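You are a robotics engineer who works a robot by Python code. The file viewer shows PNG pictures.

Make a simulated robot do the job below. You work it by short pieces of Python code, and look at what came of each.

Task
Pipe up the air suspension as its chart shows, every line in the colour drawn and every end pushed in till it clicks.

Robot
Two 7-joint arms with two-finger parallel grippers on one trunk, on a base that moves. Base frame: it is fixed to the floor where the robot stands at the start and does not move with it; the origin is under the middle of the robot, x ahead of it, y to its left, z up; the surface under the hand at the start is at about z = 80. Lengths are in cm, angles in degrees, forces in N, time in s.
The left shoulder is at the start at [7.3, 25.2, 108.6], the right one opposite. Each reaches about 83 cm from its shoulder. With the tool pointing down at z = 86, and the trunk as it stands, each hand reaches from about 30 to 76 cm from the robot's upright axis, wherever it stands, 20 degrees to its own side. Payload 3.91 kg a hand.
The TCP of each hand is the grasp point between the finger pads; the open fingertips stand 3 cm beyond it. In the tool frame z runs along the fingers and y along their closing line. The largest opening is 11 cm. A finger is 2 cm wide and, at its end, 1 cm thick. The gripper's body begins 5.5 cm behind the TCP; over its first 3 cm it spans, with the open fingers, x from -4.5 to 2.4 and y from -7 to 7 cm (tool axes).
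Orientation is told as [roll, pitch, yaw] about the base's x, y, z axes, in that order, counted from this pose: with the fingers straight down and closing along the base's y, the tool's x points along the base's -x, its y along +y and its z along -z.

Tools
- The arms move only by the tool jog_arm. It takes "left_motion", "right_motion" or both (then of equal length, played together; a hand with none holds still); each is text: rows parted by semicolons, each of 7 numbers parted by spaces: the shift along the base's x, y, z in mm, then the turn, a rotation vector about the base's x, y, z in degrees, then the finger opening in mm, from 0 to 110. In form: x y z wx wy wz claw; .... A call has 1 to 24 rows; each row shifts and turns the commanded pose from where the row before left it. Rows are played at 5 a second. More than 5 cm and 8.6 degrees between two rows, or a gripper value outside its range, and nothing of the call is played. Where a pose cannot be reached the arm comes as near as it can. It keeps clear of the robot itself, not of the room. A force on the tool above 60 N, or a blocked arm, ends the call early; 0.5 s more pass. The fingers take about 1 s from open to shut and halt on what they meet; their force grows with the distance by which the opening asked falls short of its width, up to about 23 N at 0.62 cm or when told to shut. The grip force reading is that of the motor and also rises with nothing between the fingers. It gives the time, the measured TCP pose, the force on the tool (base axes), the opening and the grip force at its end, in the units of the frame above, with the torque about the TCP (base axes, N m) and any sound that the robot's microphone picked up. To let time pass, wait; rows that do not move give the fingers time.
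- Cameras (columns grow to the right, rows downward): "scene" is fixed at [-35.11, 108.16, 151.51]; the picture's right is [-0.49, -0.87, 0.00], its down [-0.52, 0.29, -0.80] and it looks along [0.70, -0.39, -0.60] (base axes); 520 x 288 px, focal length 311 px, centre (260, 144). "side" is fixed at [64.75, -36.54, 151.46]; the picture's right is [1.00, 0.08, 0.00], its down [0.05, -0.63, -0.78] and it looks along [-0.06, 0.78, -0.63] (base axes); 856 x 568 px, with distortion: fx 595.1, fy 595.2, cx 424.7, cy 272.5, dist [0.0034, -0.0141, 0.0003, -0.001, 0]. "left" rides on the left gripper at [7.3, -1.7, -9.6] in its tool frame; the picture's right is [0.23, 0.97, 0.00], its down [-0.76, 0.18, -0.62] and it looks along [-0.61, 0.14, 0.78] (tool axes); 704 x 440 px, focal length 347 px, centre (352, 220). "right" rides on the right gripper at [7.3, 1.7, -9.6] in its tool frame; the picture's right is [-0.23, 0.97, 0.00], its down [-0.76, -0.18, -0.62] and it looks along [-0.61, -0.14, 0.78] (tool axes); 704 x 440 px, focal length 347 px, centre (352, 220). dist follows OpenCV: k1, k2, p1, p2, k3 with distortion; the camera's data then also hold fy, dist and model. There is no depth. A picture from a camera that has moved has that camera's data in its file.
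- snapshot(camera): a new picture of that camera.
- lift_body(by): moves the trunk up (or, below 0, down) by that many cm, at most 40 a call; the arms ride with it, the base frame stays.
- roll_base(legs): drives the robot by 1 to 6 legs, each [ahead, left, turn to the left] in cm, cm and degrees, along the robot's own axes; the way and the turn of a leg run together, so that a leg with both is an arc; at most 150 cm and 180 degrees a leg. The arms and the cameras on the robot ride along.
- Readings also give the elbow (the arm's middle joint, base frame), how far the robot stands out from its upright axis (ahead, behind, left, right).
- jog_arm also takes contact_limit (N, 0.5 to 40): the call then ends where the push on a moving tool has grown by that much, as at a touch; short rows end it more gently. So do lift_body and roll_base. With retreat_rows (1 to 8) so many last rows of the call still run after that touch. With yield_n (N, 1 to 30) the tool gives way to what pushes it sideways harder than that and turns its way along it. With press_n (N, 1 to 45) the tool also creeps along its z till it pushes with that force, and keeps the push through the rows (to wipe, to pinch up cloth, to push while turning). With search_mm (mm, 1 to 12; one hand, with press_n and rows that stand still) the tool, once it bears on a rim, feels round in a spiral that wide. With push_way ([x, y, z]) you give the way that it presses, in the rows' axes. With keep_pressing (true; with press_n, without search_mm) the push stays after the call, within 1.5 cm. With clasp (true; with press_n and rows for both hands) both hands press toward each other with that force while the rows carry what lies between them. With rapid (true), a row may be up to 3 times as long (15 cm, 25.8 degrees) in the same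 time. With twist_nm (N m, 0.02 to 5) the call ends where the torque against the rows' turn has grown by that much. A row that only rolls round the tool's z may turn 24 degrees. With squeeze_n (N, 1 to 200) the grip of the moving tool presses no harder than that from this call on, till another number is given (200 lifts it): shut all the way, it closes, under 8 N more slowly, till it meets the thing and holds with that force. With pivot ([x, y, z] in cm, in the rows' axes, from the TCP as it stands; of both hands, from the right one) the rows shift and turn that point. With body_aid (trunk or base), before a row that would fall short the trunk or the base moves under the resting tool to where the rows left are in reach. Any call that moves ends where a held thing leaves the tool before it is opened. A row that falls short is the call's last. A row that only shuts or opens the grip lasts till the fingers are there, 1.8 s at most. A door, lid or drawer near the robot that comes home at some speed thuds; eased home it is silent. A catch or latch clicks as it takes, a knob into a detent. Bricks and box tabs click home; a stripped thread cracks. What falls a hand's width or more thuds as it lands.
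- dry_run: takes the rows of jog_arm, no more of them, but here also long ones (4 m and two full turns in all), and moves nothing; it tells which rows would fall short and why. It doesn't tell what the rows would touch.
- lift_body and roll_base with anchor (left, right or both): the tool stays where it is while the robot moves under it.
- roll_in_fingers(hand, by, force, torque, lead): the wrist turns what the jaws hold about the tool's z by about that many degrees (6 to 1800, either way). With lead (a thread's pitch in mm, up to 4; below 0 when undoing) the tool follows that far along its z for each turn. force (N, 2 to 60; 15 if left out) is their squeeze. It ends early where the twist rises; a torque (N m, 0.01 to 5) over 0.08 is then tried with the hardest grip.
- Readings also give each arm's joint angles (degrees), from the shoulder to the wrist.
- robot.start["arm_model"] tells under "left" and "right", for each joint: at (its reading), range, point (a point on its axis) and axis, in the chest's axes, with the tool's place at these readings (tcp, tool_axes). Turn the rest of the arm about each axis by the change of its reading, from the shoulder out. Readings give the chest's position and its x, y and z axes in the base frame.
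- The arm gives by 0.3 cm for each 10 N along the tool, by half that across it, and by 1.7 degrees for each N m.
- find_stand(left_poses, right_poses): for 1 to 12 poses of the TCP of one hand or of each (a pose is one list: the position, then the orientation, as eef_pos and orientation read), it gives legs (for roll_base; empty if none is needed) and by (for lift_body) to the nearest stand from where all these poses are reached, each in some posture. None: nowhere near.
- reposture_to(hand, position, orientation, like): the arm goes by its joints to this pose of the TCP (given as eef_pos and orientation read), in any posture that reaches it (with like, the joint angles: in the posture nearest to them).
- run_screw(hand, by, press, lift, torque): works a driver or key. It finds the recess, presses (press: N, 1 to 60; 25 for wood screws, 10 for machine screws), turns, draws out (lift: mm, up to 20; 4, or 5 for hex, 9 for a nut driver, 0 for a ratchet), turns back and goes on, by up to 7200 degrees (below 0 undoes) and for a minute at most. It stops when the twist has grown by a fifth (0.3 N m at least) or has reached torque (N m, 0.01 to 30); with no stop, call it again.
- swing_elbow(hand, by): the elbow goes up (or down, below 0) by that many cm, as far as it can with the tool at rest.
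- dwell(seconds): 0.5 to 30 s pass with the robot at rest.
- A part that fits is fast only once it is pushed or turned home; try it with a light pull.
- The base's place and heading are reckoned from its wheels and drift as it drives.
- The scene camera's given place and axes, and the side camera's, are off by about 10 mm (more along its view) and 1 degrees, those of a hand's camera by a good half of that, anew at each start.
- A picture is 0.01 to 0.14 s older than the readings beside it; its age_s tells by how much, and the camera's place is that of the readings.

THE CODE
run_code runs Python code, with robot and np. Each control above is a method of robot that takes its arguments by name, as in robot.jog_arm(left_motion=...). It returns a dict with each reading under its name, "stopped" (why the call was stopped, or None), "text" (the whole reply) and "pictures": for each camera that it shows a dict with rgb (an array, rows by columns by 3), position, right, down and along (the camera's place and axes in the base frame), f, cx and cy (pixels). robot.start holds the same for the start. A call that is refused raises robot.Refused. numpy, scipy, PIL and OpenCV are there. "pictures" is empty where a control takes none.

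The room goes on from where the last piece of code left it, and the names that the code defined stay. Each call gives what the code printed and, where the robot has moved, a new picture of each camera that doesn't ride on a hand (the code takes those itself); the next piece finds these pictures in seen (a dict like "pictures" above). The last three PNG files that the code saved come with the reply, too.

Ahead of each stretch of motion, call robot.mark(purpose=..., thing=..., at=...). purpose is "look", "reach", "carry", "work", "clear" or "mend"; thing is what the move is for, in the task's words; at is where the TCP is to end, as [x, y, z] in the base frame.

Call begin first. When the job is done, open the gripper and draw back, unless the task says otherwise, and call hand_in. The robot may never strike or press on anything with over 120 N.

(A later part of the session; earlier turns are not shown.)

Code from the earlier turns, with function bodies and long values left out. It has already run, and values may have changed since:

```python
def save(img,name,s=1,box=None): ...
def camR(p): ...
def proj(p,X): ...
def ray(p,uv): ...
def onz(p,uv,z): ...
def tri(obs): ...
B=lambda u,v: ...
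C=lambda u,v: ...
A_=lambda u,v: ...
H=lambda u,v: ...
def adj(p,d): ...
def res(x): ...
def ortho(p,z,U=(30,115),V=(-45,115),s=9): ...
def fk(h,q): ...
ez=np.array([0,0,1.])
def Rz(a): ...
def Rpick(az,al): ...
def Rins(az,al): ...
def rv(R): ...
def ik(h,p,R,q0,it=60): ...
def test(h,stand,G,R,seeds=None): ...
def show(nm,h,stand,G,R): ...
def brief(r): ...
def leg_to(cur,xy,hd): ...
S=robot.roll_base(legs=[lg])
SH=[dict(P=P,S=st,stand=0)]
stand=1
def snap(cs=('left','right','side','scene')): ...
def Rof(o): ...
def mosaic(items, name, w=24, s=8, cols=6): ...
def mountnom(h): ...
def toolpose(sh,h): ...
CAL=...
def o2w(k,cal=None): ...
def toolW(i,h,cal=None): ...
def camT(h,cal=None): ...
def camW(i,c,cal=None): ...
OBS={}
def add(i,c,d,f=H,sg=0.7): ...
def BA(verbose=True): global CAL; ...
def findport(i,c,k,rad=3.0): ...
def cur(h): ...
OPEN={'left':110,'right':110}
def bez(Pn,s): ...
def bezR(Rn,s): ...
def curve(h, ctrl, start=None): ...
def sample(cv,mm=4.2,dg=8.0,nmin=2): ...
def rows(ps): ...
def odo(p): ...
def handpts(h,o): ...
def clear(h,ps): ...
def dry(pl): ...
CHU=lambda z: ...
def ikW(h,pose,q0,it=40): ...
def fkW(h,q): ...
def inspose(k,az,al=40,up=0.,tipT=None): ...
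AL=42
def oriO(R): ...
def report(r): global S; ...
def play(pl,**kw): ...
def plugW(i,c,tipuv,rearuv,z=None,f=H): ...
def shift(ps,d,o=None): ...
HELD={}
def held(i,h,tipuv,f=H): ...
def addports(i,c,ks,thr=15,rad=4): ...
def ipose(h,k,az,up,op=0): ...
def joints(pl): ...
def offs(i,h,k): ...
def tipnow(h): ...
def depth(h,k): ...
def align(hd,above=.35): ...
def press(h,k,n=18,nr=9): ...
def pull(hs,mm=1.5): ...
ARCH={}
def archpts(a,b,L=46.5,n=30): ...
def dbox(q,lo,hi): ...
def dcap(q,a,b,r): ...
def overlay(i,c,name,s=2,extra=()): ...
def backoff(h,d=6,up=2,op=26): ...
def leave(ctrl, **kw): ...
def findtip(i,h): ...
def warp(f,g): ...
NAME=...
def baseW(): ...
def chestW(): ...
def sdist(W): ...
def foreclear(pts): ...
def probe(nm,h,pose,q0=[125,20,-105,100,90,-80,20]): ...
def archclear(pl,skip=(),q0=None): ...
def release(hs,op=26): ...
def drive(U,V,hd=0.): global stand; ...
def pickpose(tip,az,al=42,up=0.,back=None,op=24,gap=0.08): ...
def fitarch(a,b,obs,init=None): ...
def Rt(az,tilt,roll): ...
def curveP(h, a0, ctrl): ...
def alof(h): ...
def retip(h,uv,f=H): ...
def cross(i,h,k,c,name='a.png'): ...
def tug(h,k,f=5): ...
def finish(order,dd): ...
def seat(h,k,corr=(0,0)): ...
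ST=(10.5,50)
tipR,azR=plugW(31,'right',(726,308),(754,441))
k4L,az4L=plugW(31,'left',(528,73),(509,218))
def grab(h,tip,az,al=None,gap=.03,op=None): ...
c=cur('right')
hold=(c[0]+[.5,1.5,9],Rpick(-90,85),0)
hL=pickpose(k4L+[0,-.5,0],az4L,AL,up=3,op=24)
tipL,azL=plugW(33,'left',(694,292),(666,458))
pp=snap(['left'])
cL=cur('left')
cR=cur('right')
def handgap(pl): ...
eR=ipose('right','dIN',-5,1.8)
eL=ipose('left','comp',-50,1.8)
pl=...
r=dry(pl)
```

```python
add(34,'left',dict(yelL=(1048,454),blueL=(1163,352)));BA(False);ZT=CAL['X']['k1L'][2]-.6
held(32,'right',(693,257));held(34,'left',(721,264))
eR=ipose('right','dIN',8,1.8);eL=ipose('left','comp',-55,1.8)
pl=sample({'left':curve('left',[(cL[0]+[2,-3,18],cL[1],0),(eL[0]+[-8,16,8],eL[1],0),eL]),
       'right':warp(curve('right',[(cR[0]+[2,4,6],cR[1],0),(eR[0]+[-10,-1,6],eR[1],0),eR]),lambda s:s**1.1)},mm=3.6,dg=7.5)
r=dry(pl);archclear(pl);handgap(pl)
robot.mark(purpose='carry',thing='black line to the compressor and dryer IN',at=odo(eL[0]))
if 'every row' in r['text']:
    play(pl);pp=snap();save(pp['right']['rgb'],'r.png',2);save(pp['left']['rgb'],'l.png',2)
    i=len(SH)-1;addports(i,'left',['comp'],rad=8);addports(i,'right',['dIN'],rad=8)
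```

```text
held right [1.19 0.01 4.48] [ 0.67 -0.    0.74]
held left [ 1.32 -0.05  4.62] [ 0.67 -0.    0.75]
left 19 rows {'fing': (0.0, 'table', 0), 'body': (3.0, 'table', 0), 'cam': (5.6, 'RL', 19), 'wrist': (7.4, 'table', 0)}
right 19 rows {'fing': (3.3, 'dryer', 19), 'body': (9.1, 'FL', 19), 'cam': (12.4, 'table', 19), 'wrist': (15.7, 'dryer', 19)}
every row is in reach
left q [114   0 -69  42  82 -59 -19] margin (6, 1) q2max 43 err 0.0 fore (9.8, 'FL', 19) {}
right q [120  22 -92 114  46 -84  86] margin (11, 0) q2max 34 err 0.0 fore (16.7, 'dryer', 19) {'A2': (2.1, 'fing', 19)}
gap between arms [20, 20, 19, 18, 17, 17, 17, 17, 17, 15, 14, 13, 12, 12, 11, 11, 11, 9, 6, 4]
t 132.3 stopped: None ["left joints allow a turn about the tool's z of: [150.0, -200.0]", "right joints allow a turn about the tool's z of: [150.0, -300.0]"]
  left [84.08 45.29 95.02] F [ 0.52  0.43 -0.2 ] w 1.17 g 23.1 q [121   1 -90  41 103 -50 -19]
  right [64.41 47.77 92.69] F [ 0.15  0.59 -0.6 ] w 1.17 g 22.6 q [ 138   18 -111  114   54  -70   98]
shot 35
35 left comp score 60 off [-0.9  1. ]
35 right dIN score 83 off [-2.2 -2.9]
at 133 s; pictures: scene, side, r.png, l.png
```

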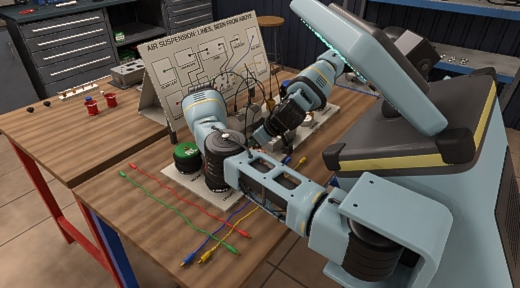

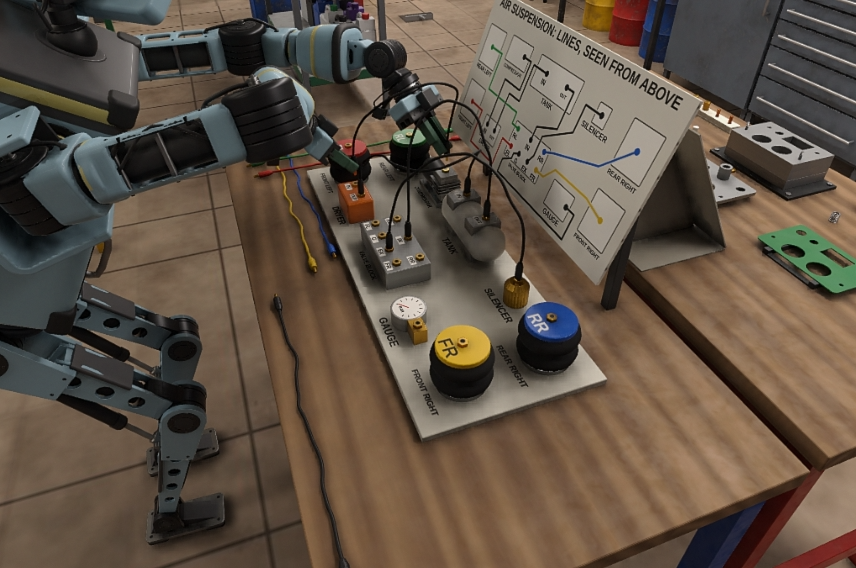

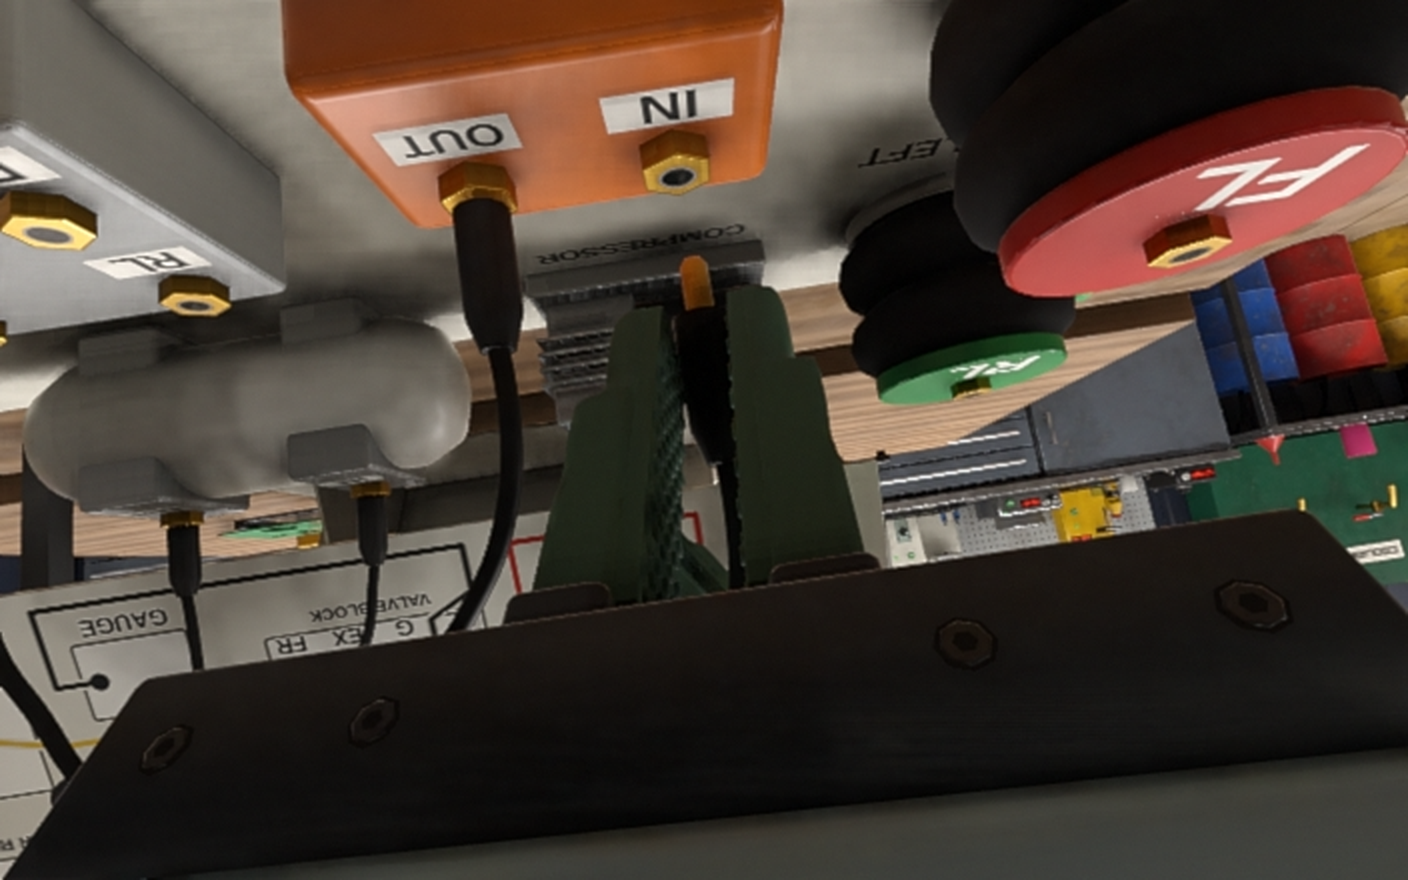

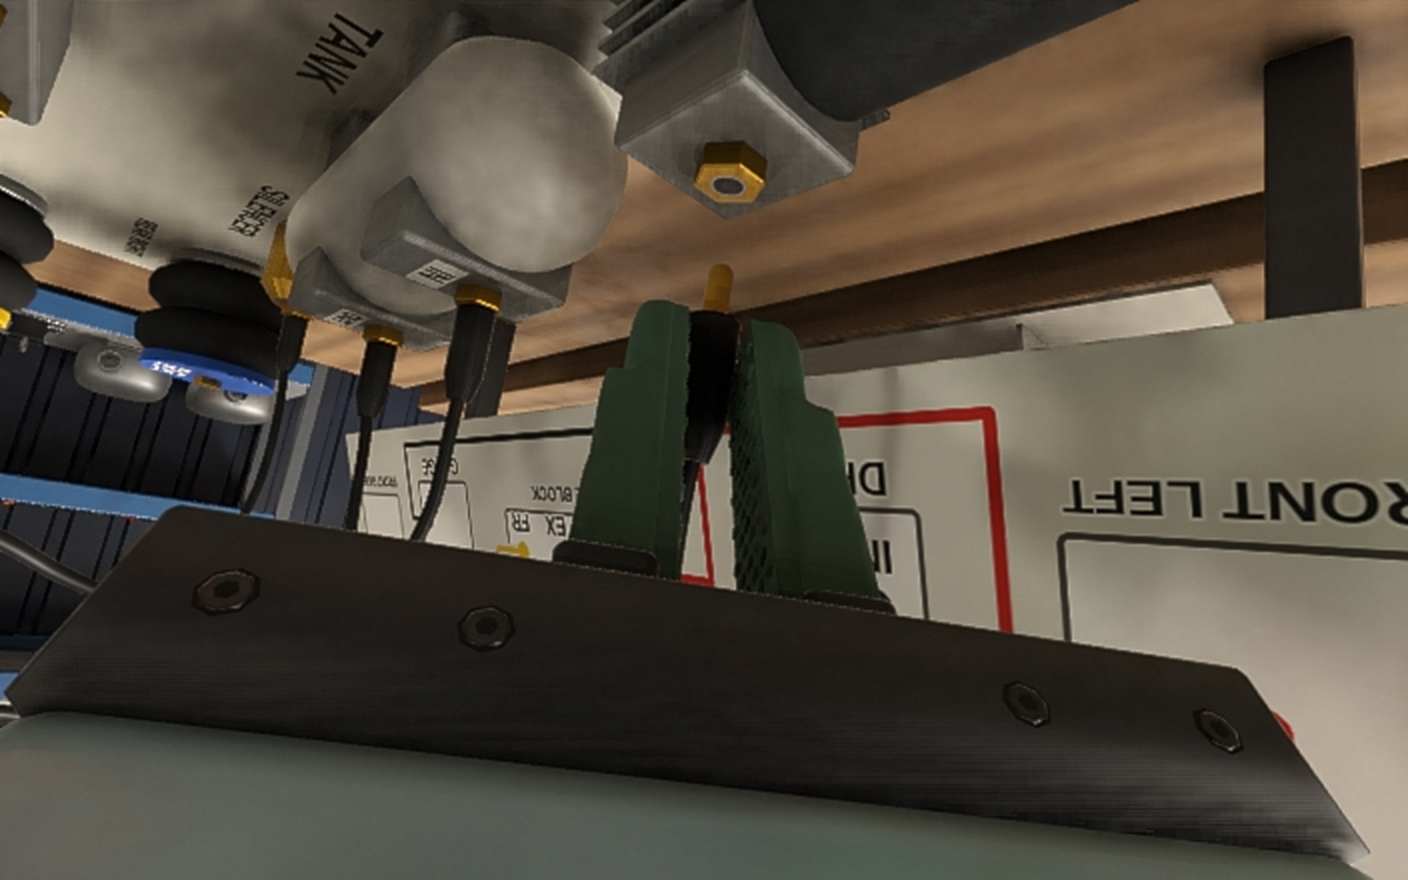

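```python
addports(35,'right',['vFL','vRL','FL'],rad=6);BA()
dR=offs(35,'right','dIN');dL=offs(35,'left','comp')
def remeasure(h,k):
    snap([h]);i=len(SH)-1;SH[i]['S']=S
    uv,sc,c0=findport(i,h,k,5);q=camW(i,h);p,R=toolW(i,h);tip=p+R@HELD[h]['tip']
    f=R[:,2].copy();f[2]=0;f/=np.linalg.norm(f);l=np.cross(ez,f)
    d0=CAL['X'][k]-tip
    if sc>20:
        s_=onz(q,uv,CAL['X'][k][2]);s_=q['position']+(s_-q['position'])*((CAL['X'][k]-q['position'])@f)/((s_-q['position'])@f)
        d=(d0@f)*.6*f+((s_-tip)@l)*l
    else: d=d0*.6
    print('  remeasure',h,k,'score',round(sc),'by reading',d0,'corr',d[:2]);return d[:2]
def finish(order,dd):
    h0=order[0][0]
    robot.mark(purpose='carry',thing='line ends to '+' and '.join(NAME[k] for _,k in order),at=odo(cur(h0)[0]+dd[h0]+[0,0,.45]))
    align(dd,.45)
    for h,k in order:
        if not seat(h,k,remeasure(h,k)) or not tug(h,k):return False
    return True
ok=finish([('left','comp'),('right','dIN')],{'right':dR,'left':dL});print(ok)
pp=snap();save(pp['right']['rgb'],'r.png',1.5);save(pp['left']['rgb'],'l.png',1.5)
```

```text
35 right vFL score 84 off [-4.  -2.4]
35 right vRL score 75 off [-2.9 -2. ]
35 right FL score 69 off [-0.4 -2.4]
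rms 0.5 fg [0.98 2.94 0.1 ]
left [ 0.25 -0.12 -0.61  0.38  0.73  0.21] [0.03 0.02 0.04 0.06 0.09 0.06]
right [ 0.02 -0.21 -0.14 -0.44 -0.21 -0.64] [0.03 0.02 0.04 0.06 0.09 0.06]
stand 3 [-0.2   0.88 -0.01  0.59] [0.07 0.06 0.04 0.14]
stand 4 [-0.12  2.14 -0.01  0.94] [0.07 0.07 0.04 0.12]
out: []
right dIN port [66.64 48.02 86.82] seen [66.63 48.02 86.82] tip [66.6  48.09 88.72] delta [ 0.02 -0.07 -1.91] axis [ 0.  0. -1.]
left comp port [85.21 43.5  88.75] seen [85.22 43.5  88.75] tip [85.29 43.59 90.7 ] delta [-0.07 -0.09 -1.94] axis [-0. -0. -1.]
t 133.4 stopped: None ["left joints allow a turn about the tool's z of: [150.0, -200.0]", "right joints allow a turn about the tool's z of: [150.0, -300.0]"]
  left [84.   45.21 93.5 ] F [-0.75 -0.22 -1.8 ] w 1.17 g 23.0 q [120   1 -91  42 102 -49 -19]
  right [64.53 47.71 91.41] F [ 0.19 -0.3  -0.6 ] w 1.17 g 23.8 q [ 136   18 -112  114   52  -70   99]
shot 36
  remeasure left comp score 44 by reading [ 0.04 -0.04 -0.36] corr [ 0.02 -0.03]
t 134.7 stopped: stopped in row 3 (left hand): the force on the tool changed by as much as was asked; the commanded pose now lies on the row's line, as far along as the tool got ["left joints allow a turn about the tool's z of: [150.0, -200.0]", "stopped in row 3 (left hand): the force on the tool changed by as much as was asked; the commanded pose now lies on the row's line, as far along as the tool got"]
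  left [84.15 45.2  93.11] F [-0.04 -0.09  1.  ] w 1.17 g 23.0 q [120   1 -90  41 102 -49 -19]
  right [64.51 47.72 91.39] F [ 1.12 -0.93  0.1 ] w 1.17 g 23.0 q [ 136   18 -112  114   52  -70   99]
  tip - port comp [ 0.12 -0.02  0.02]
t 138.1 stopped: stopped in row 2 (left hand): it sank and bears again, or is held from two sides; the commanded pose is now the measured one ["left joints allow a turn about the tool's z of: [150.0, -200.0]", 'the left tool went since the first touch: [-0.2, 0.1, -1.43]', 'heard: snap', 'stopped in row 2 (left hand): it sank and bears again, or is held from two sides; the commanded pose is now the measured one']
  left [83.86 45.44 91.51] F [-2.14  0.61  2.  ] w 1.17 g 22.9 q [116   5 -89  47 100 -43 -19]
  right [64.48 47.72 91.41] F [-0.21 -0.23 -0.3 ] w 1.17 g 23.0 q [ 136   18 -112  114   52  -70   99]
  tip - port comp [ 0.   -0.06 -1.4 ]
  SNAP
t 139.3 stopped: None ["left joints allow a turn about the tool's z of: [150.0, -210.0]"]
  left [83.89 45.42 91.55] F [-2.97 -0.56 -9.5 ] w 1.17 g 23.3 q [117   5 -89  47 100 -44 -19]
  right [64.56 47.69 91.36] F [1.35 0.83 0.  ] w 1.17 g 22.9 q [ 136   18 -112  114   52  -70   99]
  tip - port comp [-0.01 -0.06 -1.38]
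  PULL -6.9 held
shot 37
  remeasure right dIN score 75 by reading [-0.03  0.06 -0.43] corr [-0.02  0.07]
t 140.6 stopped: stopped in row 3 (right hand): the force on the tool changed by as much as was asked; the commanded pose now lies on the row's line, as far along as the tool got ["right joints allow a turn about the tool's z of: [150.0, -300.0]", "stopped in row 3 (right hand): the force on the tool changed by as much as was asked; the commanded pose now lies on the row's line, as far along as the tool got"]
  left [84.04 45.47 91.71] F [-1.19 -0.46 -2.1 ] w 1.17 g 23.2 q [117   4 -89  46 100 -44 -19]
  right [64.56 47.75 90.9 ] F [-0.18  0.08 -0.4 ] w 1.17 g 22.8 q [ 135   18 -112  113   51  -70  100]
  tip - port dIN [ 0.01  0.05 -0.04]
t 159.9 stopped: stopped in row 2 (right hand): it sank and bears again, or is held from two sides; the commanded pose is now the measured one ["right joints allow a turn about the tool's z of: [150.0, -310.0]", 'the right tool went since the first touch: [-0.39, -0.26, -1.13]', 'heard: snap', 'stopped in row 2 (right hand): it sank and bears again, or is held from two sides; the commanded pose is now the measured one']
  left [84.01 45.47 91.71] F [-0.53  0.78 -0.1 ] w 1.17 g 23.1 q [117   4 -89  46 100 -44 -19]
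  right [64.1  47.57 89.1 ] F [-2.41 -1.02  2.  ] w 1.19 g 23.0 q [ 128   19 -111  117   36  -76  104]
  tip - port dIN [ 0.08 -0.03 -1.51]
  SNAP
t 161.0 stopped: None ["right joints allow a turn about the tool's z of: [150.0, -310.0]"]
  left [84.02 45.47 91.7 ] F [-3.09 -0.83  2.  ] w 1.17 g 22.7 q [116   5 -89  46 100 -44 -19]
  right [64.13 47.55 89.13] F [-2.39  1.27 -6.5 ] w 1.19 g 23.1 q [ 128   20 -111  117   36  -75  104]
  tip - port dIN [ 0.08 -0.02 -1.5 ]
  PULL -6.87 held
True
shot 38
at 161 s; pictures: scene, side, r.png, l.png
```

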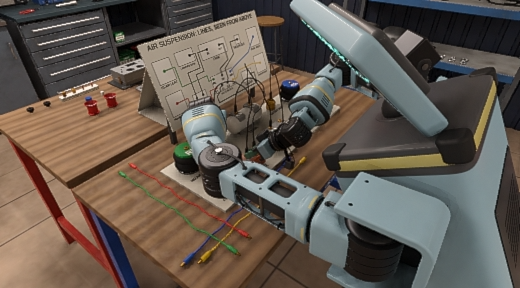

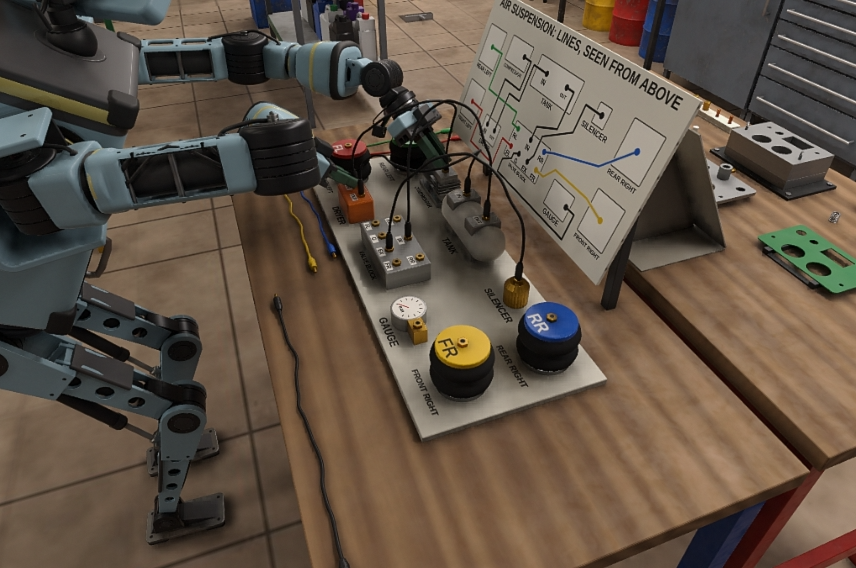

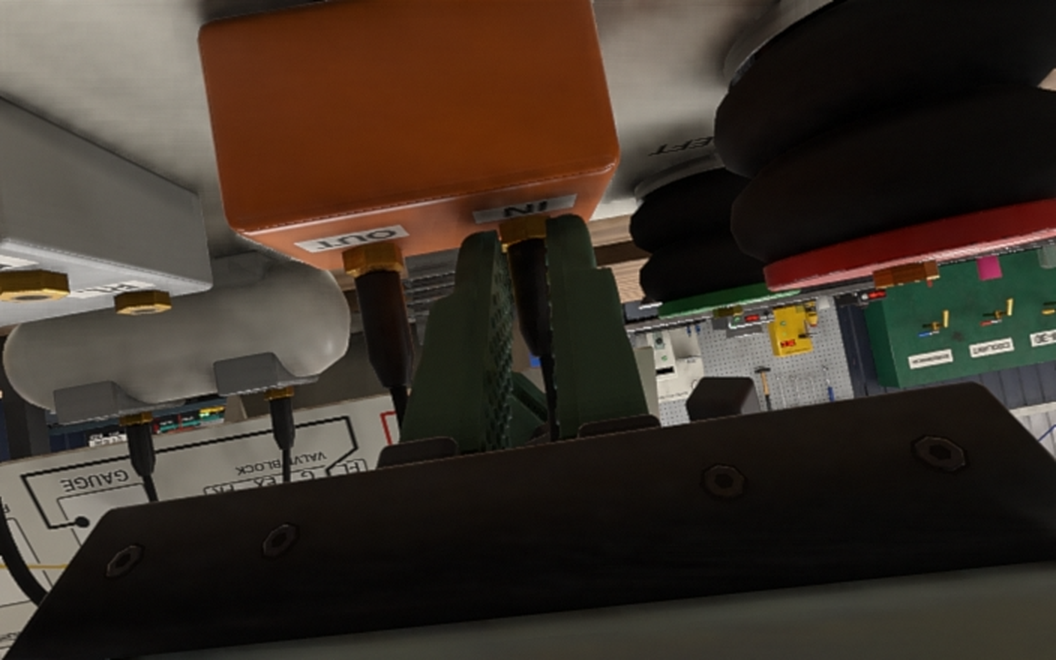

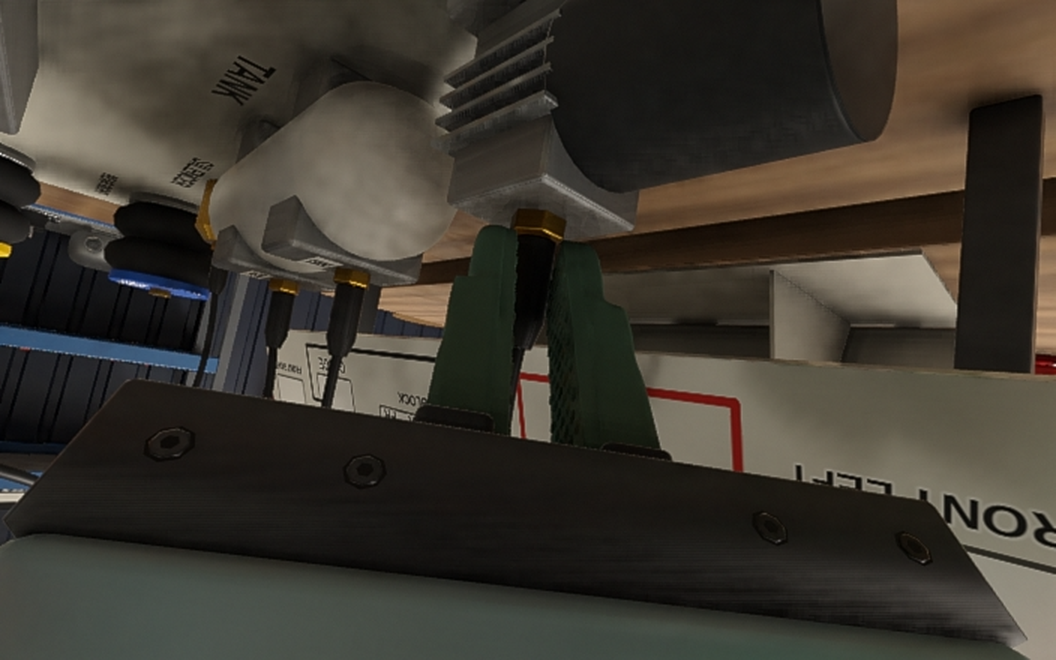

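```python
print(S['right_orientation'],SH[35]['S']['right_orientation'],S['left_orientation'],SH[35]['S']['left_orientation'])
def seat(h,k,corr=(0,0)):
    robot.mark(purpose='work',thing=f'push the line end into {NAME[k]}',at=odo(cur(h)[0]-[0,0,tipnow(h)[2]-CAL['X'][k][2]+1.35]))
    A,_=o2w(stand);c=A.T@np.array([corr[0],corr[1],0])*10
    if np.hypot(*corr)>.06:
        r=robot.jog_arm(**{h+'_motion':f'{c[0]:.2f} {c[1]:.2f} -2.0 0 0 0 0'});report(r)
    r=press(h,k,22,12);ok='snap' in r['text']
    if not ok and depth(h,k)[2]<-.5: r=press(h,k,25,7);ok='snap' in r['text']
    print('  SNAP' if ok else '  NO SNAP');return ok
ARCH['A3']=archpts('dIN','comp')
grnN,azgN=plugW(1,'left',(680,118),(667,211));redN,azrN=plugW(1,'left',(557,111),(554,204))
ST=(12,61);disp=np.r_[np.array(ST)-baseW()[0],0]
FUT=disp
probe('gN','right',pickpose(grnN,azgN,56));probe('rN','right',pickpose(redN,azrN,56))
probe('gF','left',pickpose([96,76.5,80],8,40),[110,30,-90,60,30,-40,-110]);probe('rF','left',pickpose([96,70,80],0,40),[110,30,-90,60,30,-40,-110])
probe('RL','left',inspose('RL',-40,40));probe('vRL','right',inspose('vRL',-5,56));probe('FL','left',inspose('FL',-30,40));probe('vFL','right',inspose('vFL',-5,56))
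FUT=np.zeros(3)
sR=shift(pickpose(grnN,azgN,66,up=11),-disp+[0,-2,0]);sL=(np.array([70,90,101.]),Rpick(60,70),26)
cl=curve('left',[backoff('left',22,7),(np.array([68,76,103.]),Rins(-70,5),26),sL],start=shift(cur('left'),[0,0,0],26))
cr=curve('right',[(backoff('right',10,3)[0],Rins(8,42),26),(np.array([50,52,98.]),Rins(5,5),24),sR],start=shift(cur('right'),[0,0,0],26))
pl=sample({'left':warp(cl,lambda s:1-(1-s)**1.3),'right':warp(cr,lambda s:s**1.3)})
r=dry(pl);archclear(pl,skip=['A3']);handgap(pl)
```

```text
[0.7, -49.4, 32.0] [0.1, -42.1, 31.6] [-0.1, -45.7, -31.3] [0.3, -41.7, -31.0]
plug [46.16 75.87 80.74] len 4.62 az -177.2
plug [47.14 70.   80.74] len 4.56 az -176.8
gN         r [108 -16 -91  58 111 -97  72] err 0.0 marg 7 elb [ 50.  48. 102.] fore (5.6, 'FL') (5.3, 'body', 'table')
rN         r [110  -6 -92  70 112 -95  73] err 0.0 marg 17 elb [ 51.  42. 102.] fore (4.0, 'FL') (4.7, 'body', 'board')
gF         l [ 105   12  -85   49   33  -51 -116] err 0.0 marg 35 elb [ 52.  90. 100.] fore (7.3, 'RL') (2.3, 'body', 'board')
rF         l [ 107    6  -87   44   37  -46 -121] err 0.0 marg 29 elb [ 52.  87. 101.] fore (4.4, 'RL') (-1.4, 'body', 'RL')
RL         l [110  15 -71  73  65 -63  16] err 0.0 marg 38 elb [ 52.  92. 103.] fore (13.3, 'FL') (5.3, 'cam', 'FL')
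vRL        r [ 92  58 -73 125  20 -74  76] err 0.0 marg 19 elb [ 37.   9. 100.] fore (12.0, 'table') (4.0, 'body', 'dryer')
FL         l [113  25 -81 111  52 -75  58] err 0.0 marg 33 elb [ 51.  97. 105.] fore (16.3, 'FL') (7.8, 'body', 'FL')
vFL        r [ 90  62 -74 134  18 -78  80] err 0.0 marg 10 elb [ 35.   8. 100.] fore (12.1, 'table') (5.9, 'body', 'dryer')
left 17 rows {'fing': (0.2, 'comp', 0), 'body': (4.8, 'RL', 0), 'cam': (2.2, 'FL', 1), 'wrist': (7.7, 'RL', 0)}
right 17 rows {'fing': (-0.2, 'dryer', 0), 'body': (5.9, 'dryer', 0), 'cam': (7.2, 'table', 0), 'wrist': (12.6, 'dryer', 0)}
every row is in reach
left q [ 135   52  -94   87   78 -100  -87] margin (14, 13) q2max 52 err 0.0 fore (7.5, 'FL', 0) {'A3': (2.7, 'body', 0)}
right q [124 -10 -88  75 116 -95  83] margin (13, 17) q2max 23 err 0.0 fore (14.3, 'dryer', 0) {'A2': (1.4, 'fing', 0), 'A3': (4.2, 'body', 0)}
gap between arms [7, 9, 10, 9, 10, 11, 13, 14, 16, 17, 18, 19, 20, 20, 19, 17, 14, 13]
at 161 s; pictures: scene, side
```

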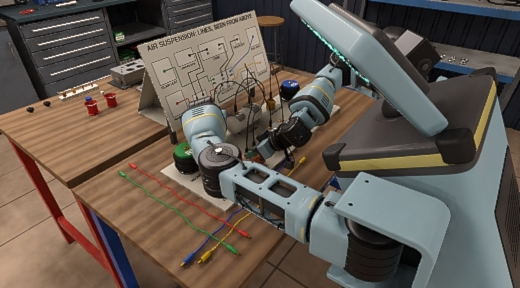

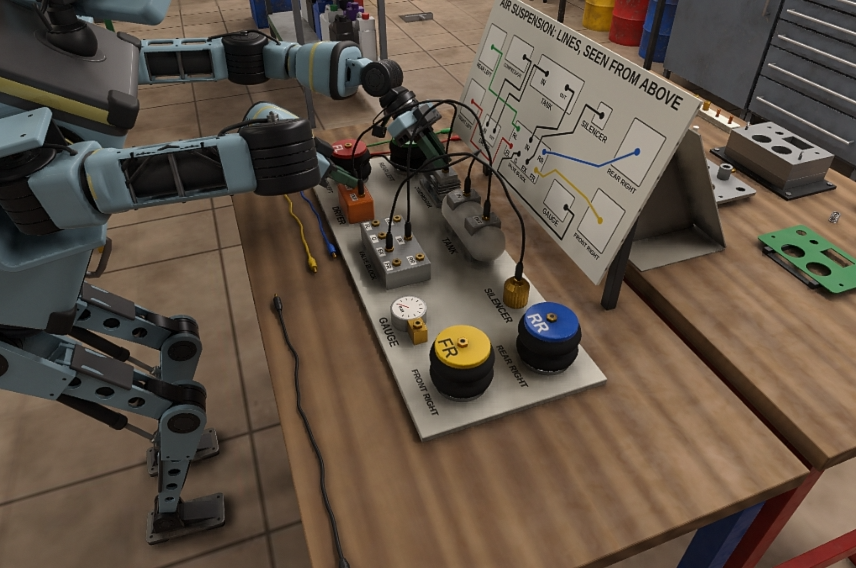

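```python
release(['left','right'])
cl=curve('left',[backoff('left',18,11),(np.array([68,76,103.]),Rins(-70,5),26),sL])
cr=curve('right',[(backoff('right',10,3)[0],Rins(8,42),26),(np.array([50,52,98.]),Rins(5,5),24),sR])
pl=sample({'left':warp(cl,lambda s:1-(1-s)**1.3),'right':warp(cr,lambda s:s**1.3)})
r=dry(pl)
robot.mark(purpose='reach',thing='near end of the green line',at=odo(pickpose(grnN,azgN,56)[0]))
if 'every row' in r['text']:
    play(pl);drive(*ST);pp=snap();save(pp['right']['rgb'],'r.png',2);save(pp['left']['rgb'],'l.png',2);save(pp['side']['rgb'],'a.png',5,(310,70,560,300))
```

```text
t 162.2 stopped: None ["left joints allow a turn about the tool's z of: [150.0, -210.0]", "right joints allow a turn about the tool's z of: [150.0, -320.0]"]
  left [84.05 45.39 91.53] F [ 0.38 -0.38 -0.3 ] w 2.57 g 0.1 q [116   4 -88  46 100 -44 -19]
  right [64.11 47.5  89.22] F [ 0.07 -0.58  1.3 ] w 2.58 g 0.1 q [ 128   20 -111  117   37  -75  104]
left 17 rows {'fing': (0.0, 'comp', 0), 'body': (4.7, 'RL', 0), 'cam': (2.3, 'FL', 0), 'wrist': (7.5, 'RL', 0)}
right 17 rows {'fing': (-0.1, 'dryer', 0), 'body': (6.0, 'dryer', 0), 'cam': (7.3, 'table', 0), 'wrist': (12.7, 'dryer', 0)}
every row is in reach
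t 166.0 stopped: None ["left joints allow a turn about the tool's z of: [80.0, -260.0]", "right joints allow a turn about the tool's z of: [90.0, -260.0]"]
  left [ 70.03  89.98 101.03] F [-0.58  0.91  0.3 ] w 2.57 g 0.0 q [ 142   51 -104   87   83  -95  -87]
  right [48.41 63.4  94.44] F [ 0.1  -0.26 -0.2 ] w 2.45 g 0.0 q [124 -10 -88  75 116 -96  84]
t 167.9 stopped: None []
  left [ 71.16 100.7  101.  ] F [-0.16 -0.37  0.1 ] w 2.57 g 0.1 q [ 142   52 -104   87   83  -95  -87]
  right [49.63 74.11 94.65] F [ 0.86 -0.27 -0.9 ] w 2.45 g 0.0 q [124 -10 -88  75 116 -96  84]
(array([11.48, 60.86]), np.float64(0.06390836781395692))
shot 39
at 168 s; pictures: scene, side, r.png, l.png, a.png
```

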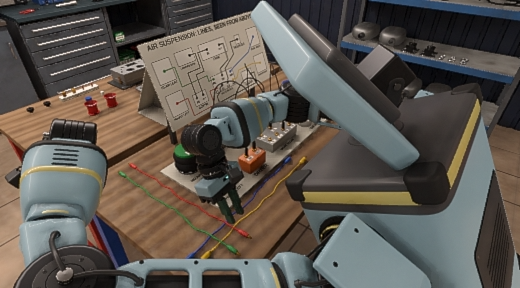

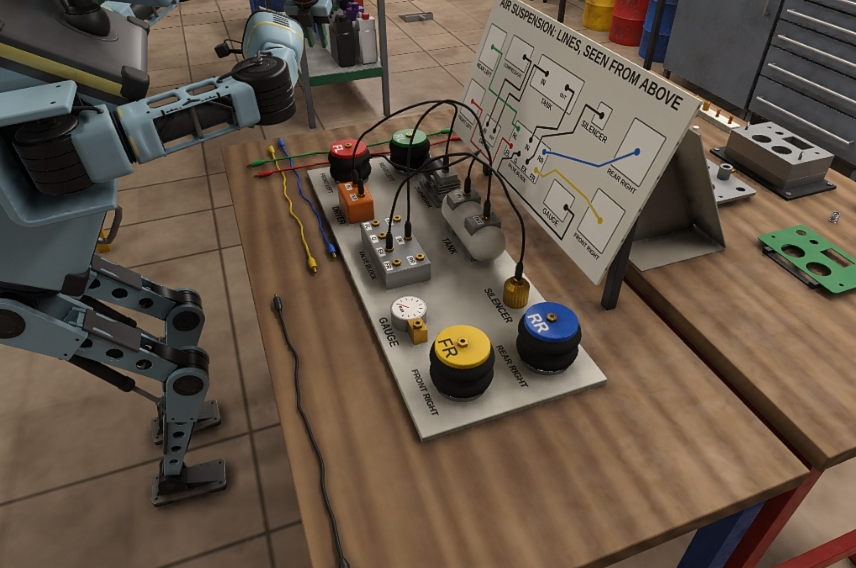

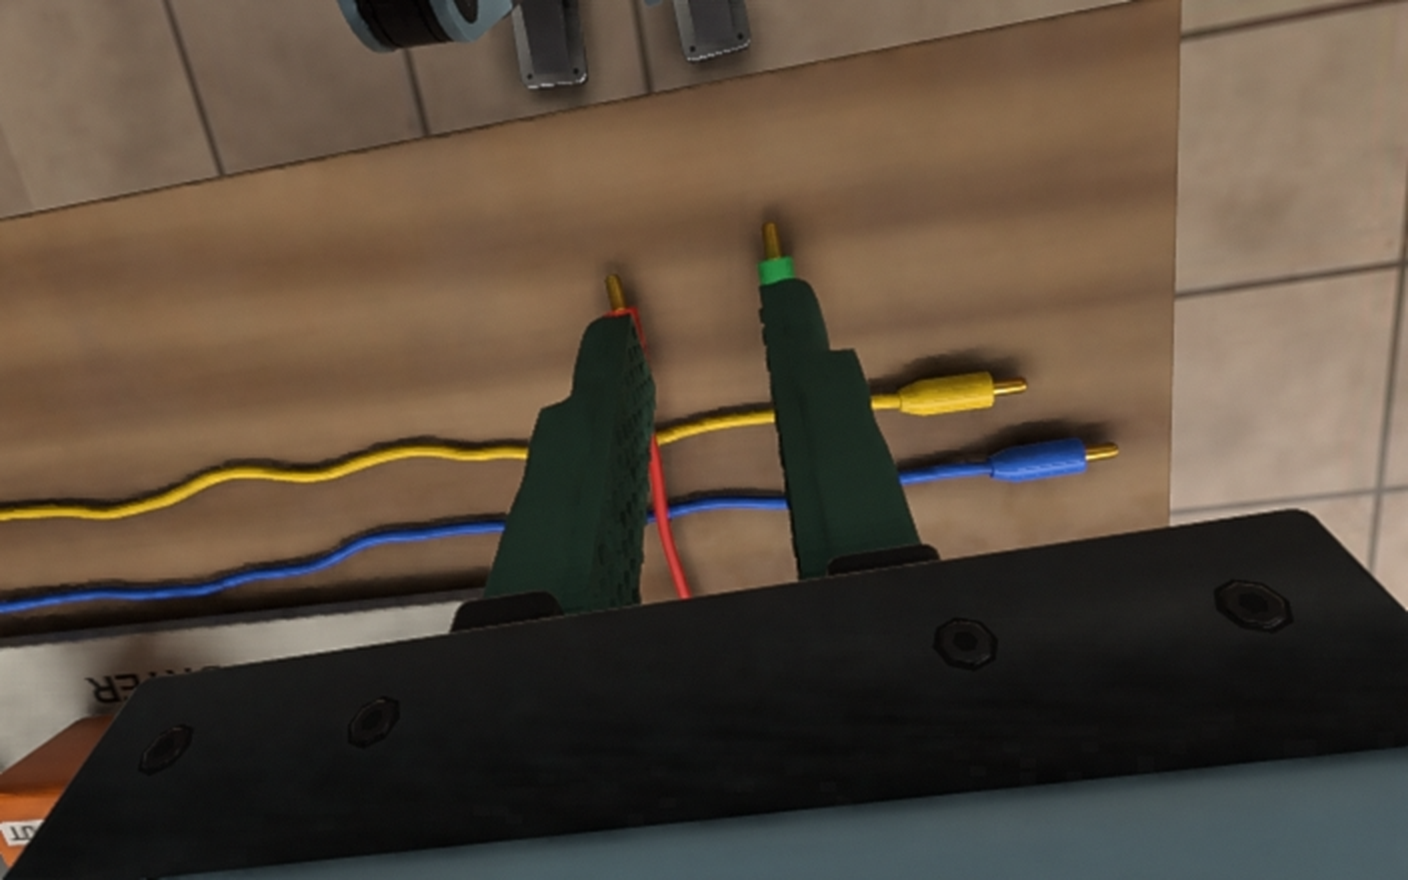

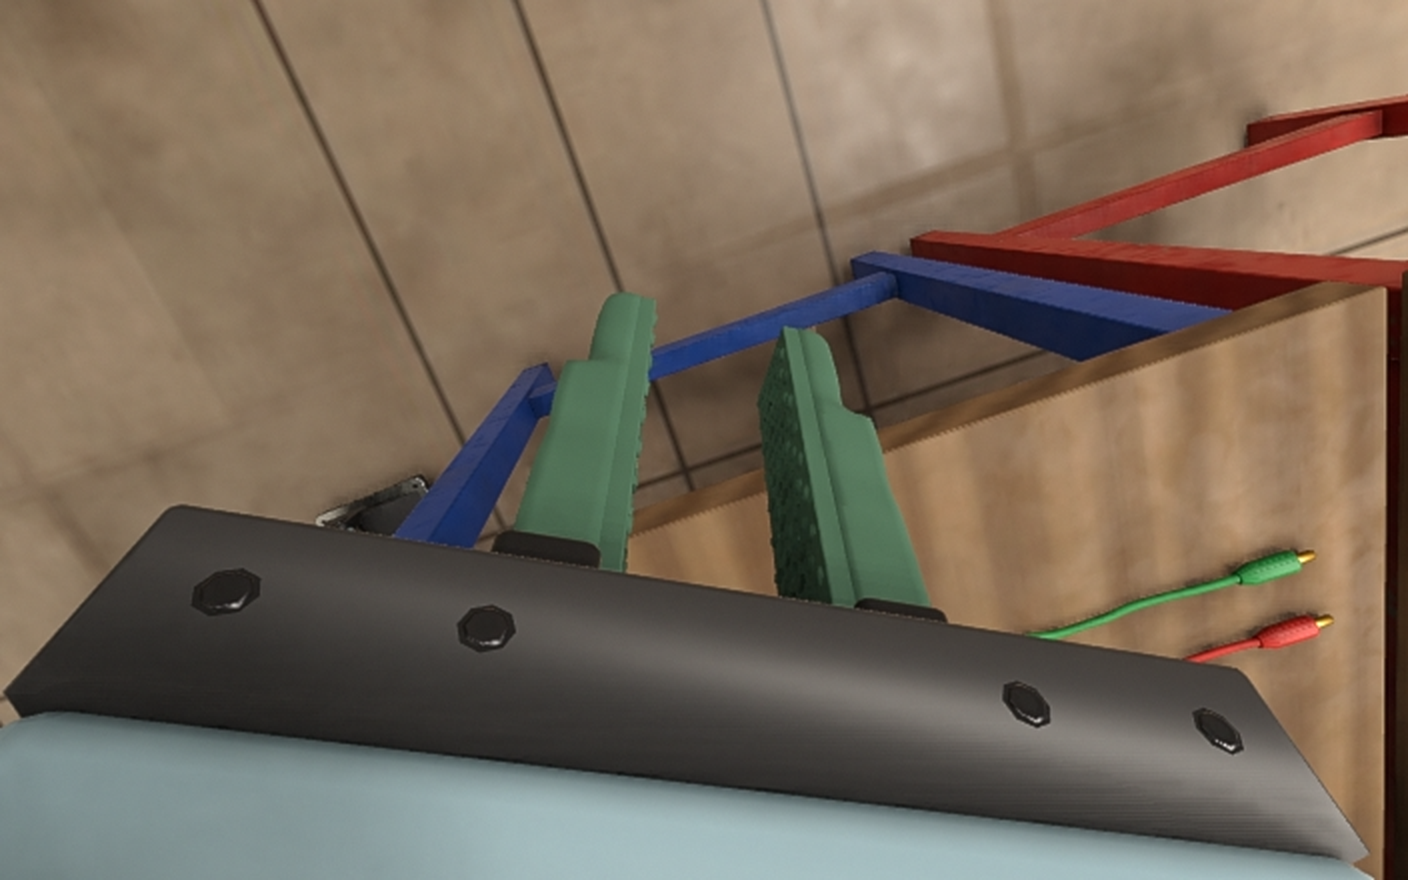

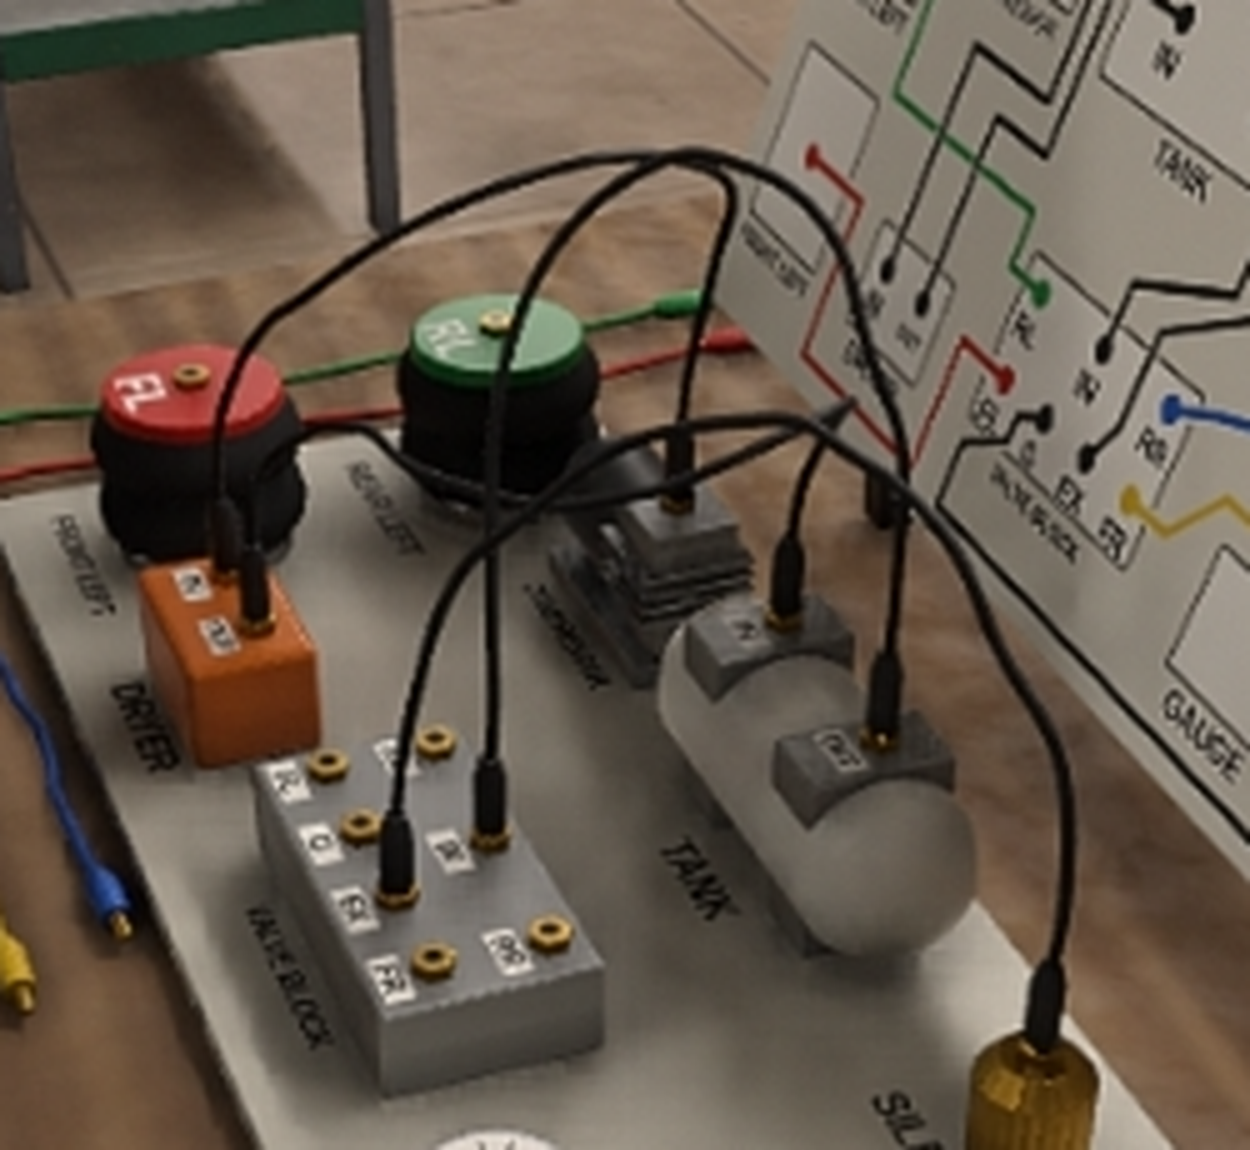

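```python
add(39,'right',dict(grnN=(769,222),redN=(612,275),yelL=(1027,385),blueL=(1118,450)));BA()
ZT=CAL['X']['k1L'][2]-.6
grnF,azgF=plugW(39,'left',(1314,554),(1238,577));redF,azrF=plugW(39,'left',(1333,619),(1255,642))
hR=pickpose(CAL['X']['grnN'],azgN,56,up=3,op=24)
pl=sample({'right':curve('right',[shift(hR,[0,0,4]),hR])},mm=3.2);r=dry(pl);archclear(pl)
if 'every row' in r['text']:
    play(pl);pp=snap();save(pp['right']['rgb'],'r.png',2)
```

```text
rms 0.5 fg [0.98 2.94 0.1 ]
left [ 0.25 -0.12 -0.61  0.37  0.72  0.22] [0.03 0.02 0.04 0.06 0.08 0.06]
right [ 0.02 -0.21 -0.14 -0.44 -0.21 -0.64] [0.03 0.02 0.04 0.06 0.09 0.06]
stand 4 [-0.12  2.13 -0.    0.92] [0.07 0.07 0.04 0.12]
stand 5 [-0.03  2.29 -0.    0.95] [0.23 0.13 0.05 0.29]
out: []
plug [101.23  75.93  80.72] len 4.45 az -1.2
plug [102.26  71.01  80.72] len 4.74 az -1.6
right 4 rows {'fing': (3.2, 'table', 4), 'body': (8.1, 'board', 4), 'cam': (17.4, 'table', 4), 'wrist': (11.6, 'FL', 4)}
every row is in reach
right q [112 -16 -91  60 115 -97  74] margin (7, 4) q2max 0 err 0.0 fore (7.5, 'FL', 4) {}
t 169.1 stopped: None ["right joints allow a turn about the tool's z of: [40.0, -240.0]"]
  left [ 71.24 100.86 101.03] F [ 0.42 -0.29 -0.2 ] w 2.57 g 0.0 q [ 142   52 -104   87   83  -95  -87]
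  right [50.12 76.15 86.16] F [-0.8  -0.09  0.  ] w 2.45 g 0.0 q [112 -16 -91  60 115 -97  74]
shot 40
at 169 s; pictures: scene, side, r.png
```

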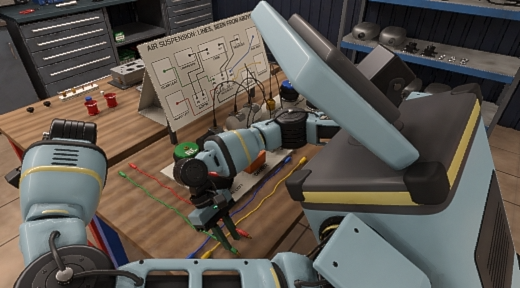

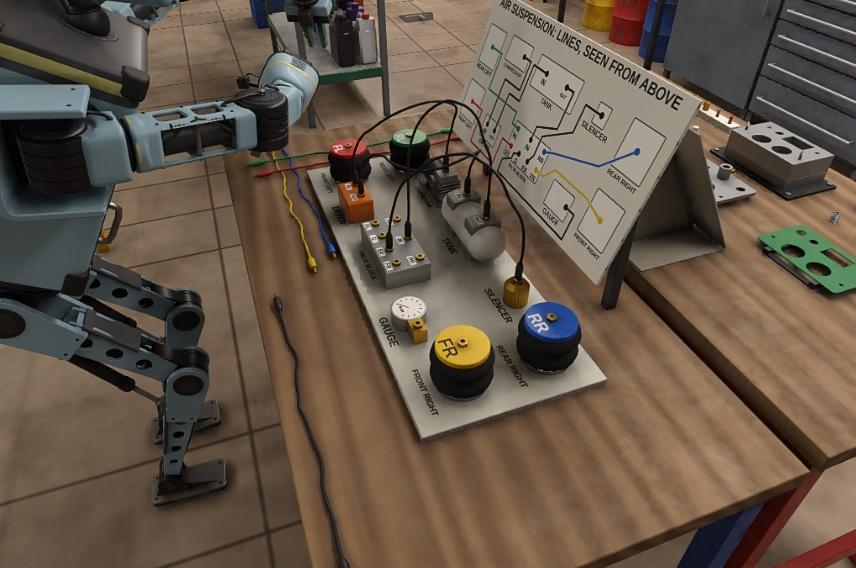

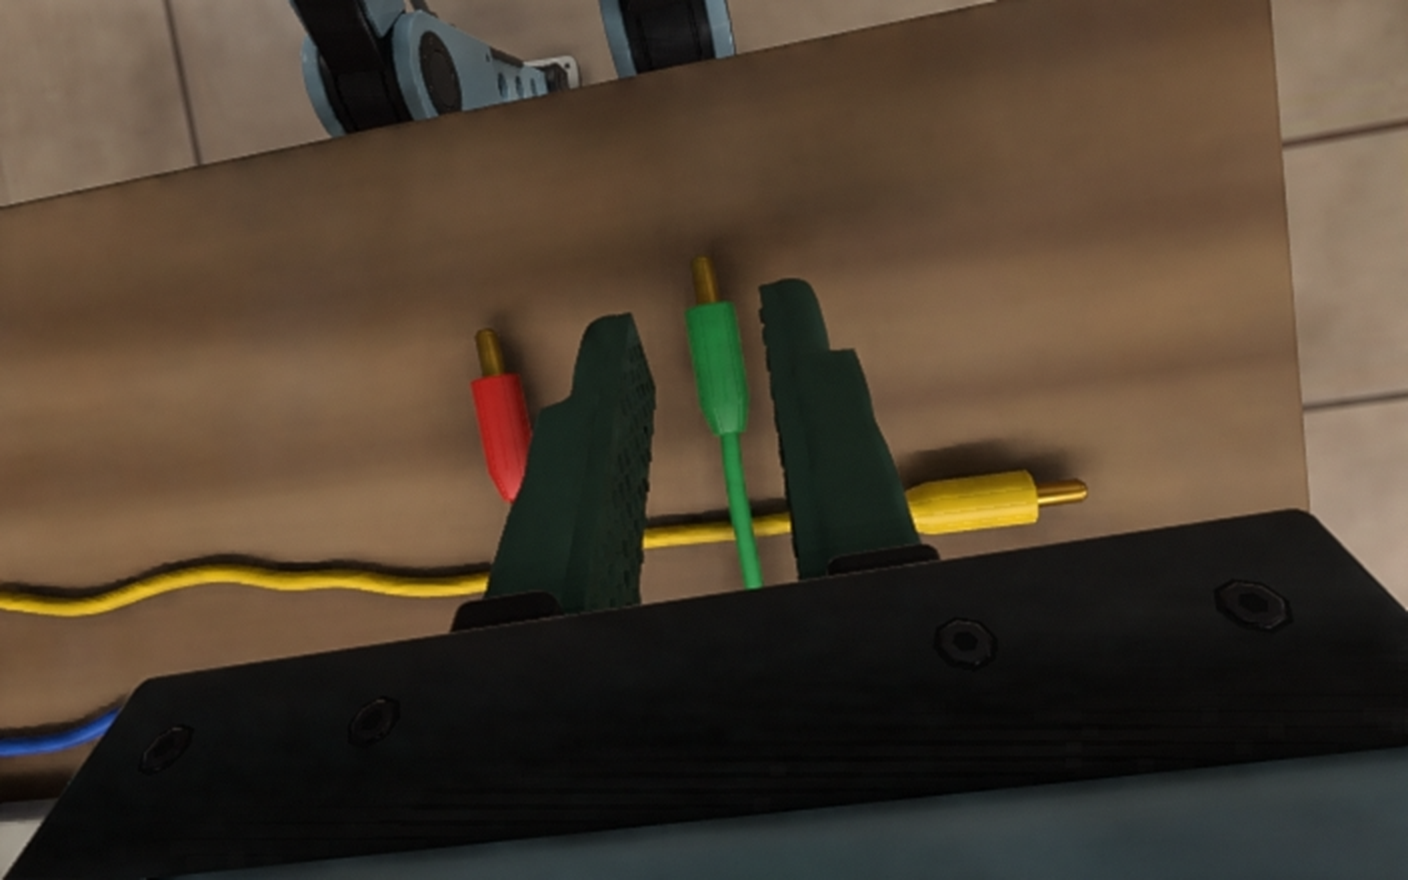

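```python
add(40,'right',dict(grnN=(701,256),redN=(485,329),yelL=(1087,490)));BA(False);ZT=CAL['X']['k1L'][2]-.6
tipN,azN=plugW(40,'right',(701,256),(729,433))
grab('right',tipN,azN,56)
pp=snap(['right']);save(pp['right']['rgb'],'r.png',2)
c=cur('right');hold=(np.array([45.5,71,92.]),Rpick(186,90),0)
hL=pickpose([95.8,75.6,80],5,40,up=4.5,op=26)
pl=sample({'right':warp(curve('right',[shift(c,[-1,0,6],0),hold]),lambda s:min(1,s*1.7)),'left':curve('left',[(np.array([84,92,99.]),Rpick(30,52),26),shift(hL,[-1,2,6]),hL])})
r=dry(pl);archclear(pl);handgap(pl)
robot.mark(purpose='reach',thing='far end of the green line',at=odo(hL[0]-[0,0,4.5]))
if 'every row' in r['text'] and S['right_gripper_width']>1.0:
    play(pl);pp=snap();save(pp['left']['rgb'],'l.png',2)
```

```text
plug [46.23 75.87 80.72] len 4.48 az -178.9
t 170.7 stopped: None ["right joints allow a turn about the tool's z of: [80.0, -240.0]"]
  left [ 71.27 100.84 101.02] F [-0.37 -0.6  -0.6 ] w 2.57 g 0.0 q [ 142   52 -104   87   83  -95  -87]
  right [50.35 75.73 82.93] F [0.42 0.47 0.2 ] w 1.18 g 22.9 q [110 -15 -94  60 114 -94  74]
shot 41
right 11 rows {'fing': (-0.1, 'table', 0), 'body': (4.9, 'board', 0), 'cam': (14.1, 'table', 0), 'wrist': (8.9, 'FL', 0)}
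left 11 rows {'fing': (4.7, 'table', 11), 'body': (3.0, 'RL', 11), 'cam': (13.7, 'RL', 11), 'wrist': (7.2, 'RL', 11)}
every row is in reach
right q [129  -4 -92 105  97 -86 102] margin (8, 0) q2max 0 err 0.0 fore (5.1, 'FL', 0) {}
left q [ 111   15  -88   55   39  -54 -117] margin (18, 0) q2max 52 err 0.0 fore (10.1, 'RL', 11) {}
gap between arms [16, 15, 13, 10, 8, 7, 8, 10, 11, 9, 8, 7]
t 173.4 stopped: None ["left joints allow a turn about the tool's z of: [70.0, -330.0]", "right joints allow a turn about the tool's z of: [70.0, -270.0]"]
  left [91.56 75.14 87.42] F [-0.61 -0.39 -0.4 ] w 2.57 g 0.1 q [ 120   13 -108   55   52  -47 -109]
  right [45.28 71.07 92.15] F [-0.61  0.6  -0.2 ] w 1.18 g 23.0 q [130  -4 -93 105  99 -84 102]
shot 42
at 173 s; pictures: scene, side, r.png, l.png
```

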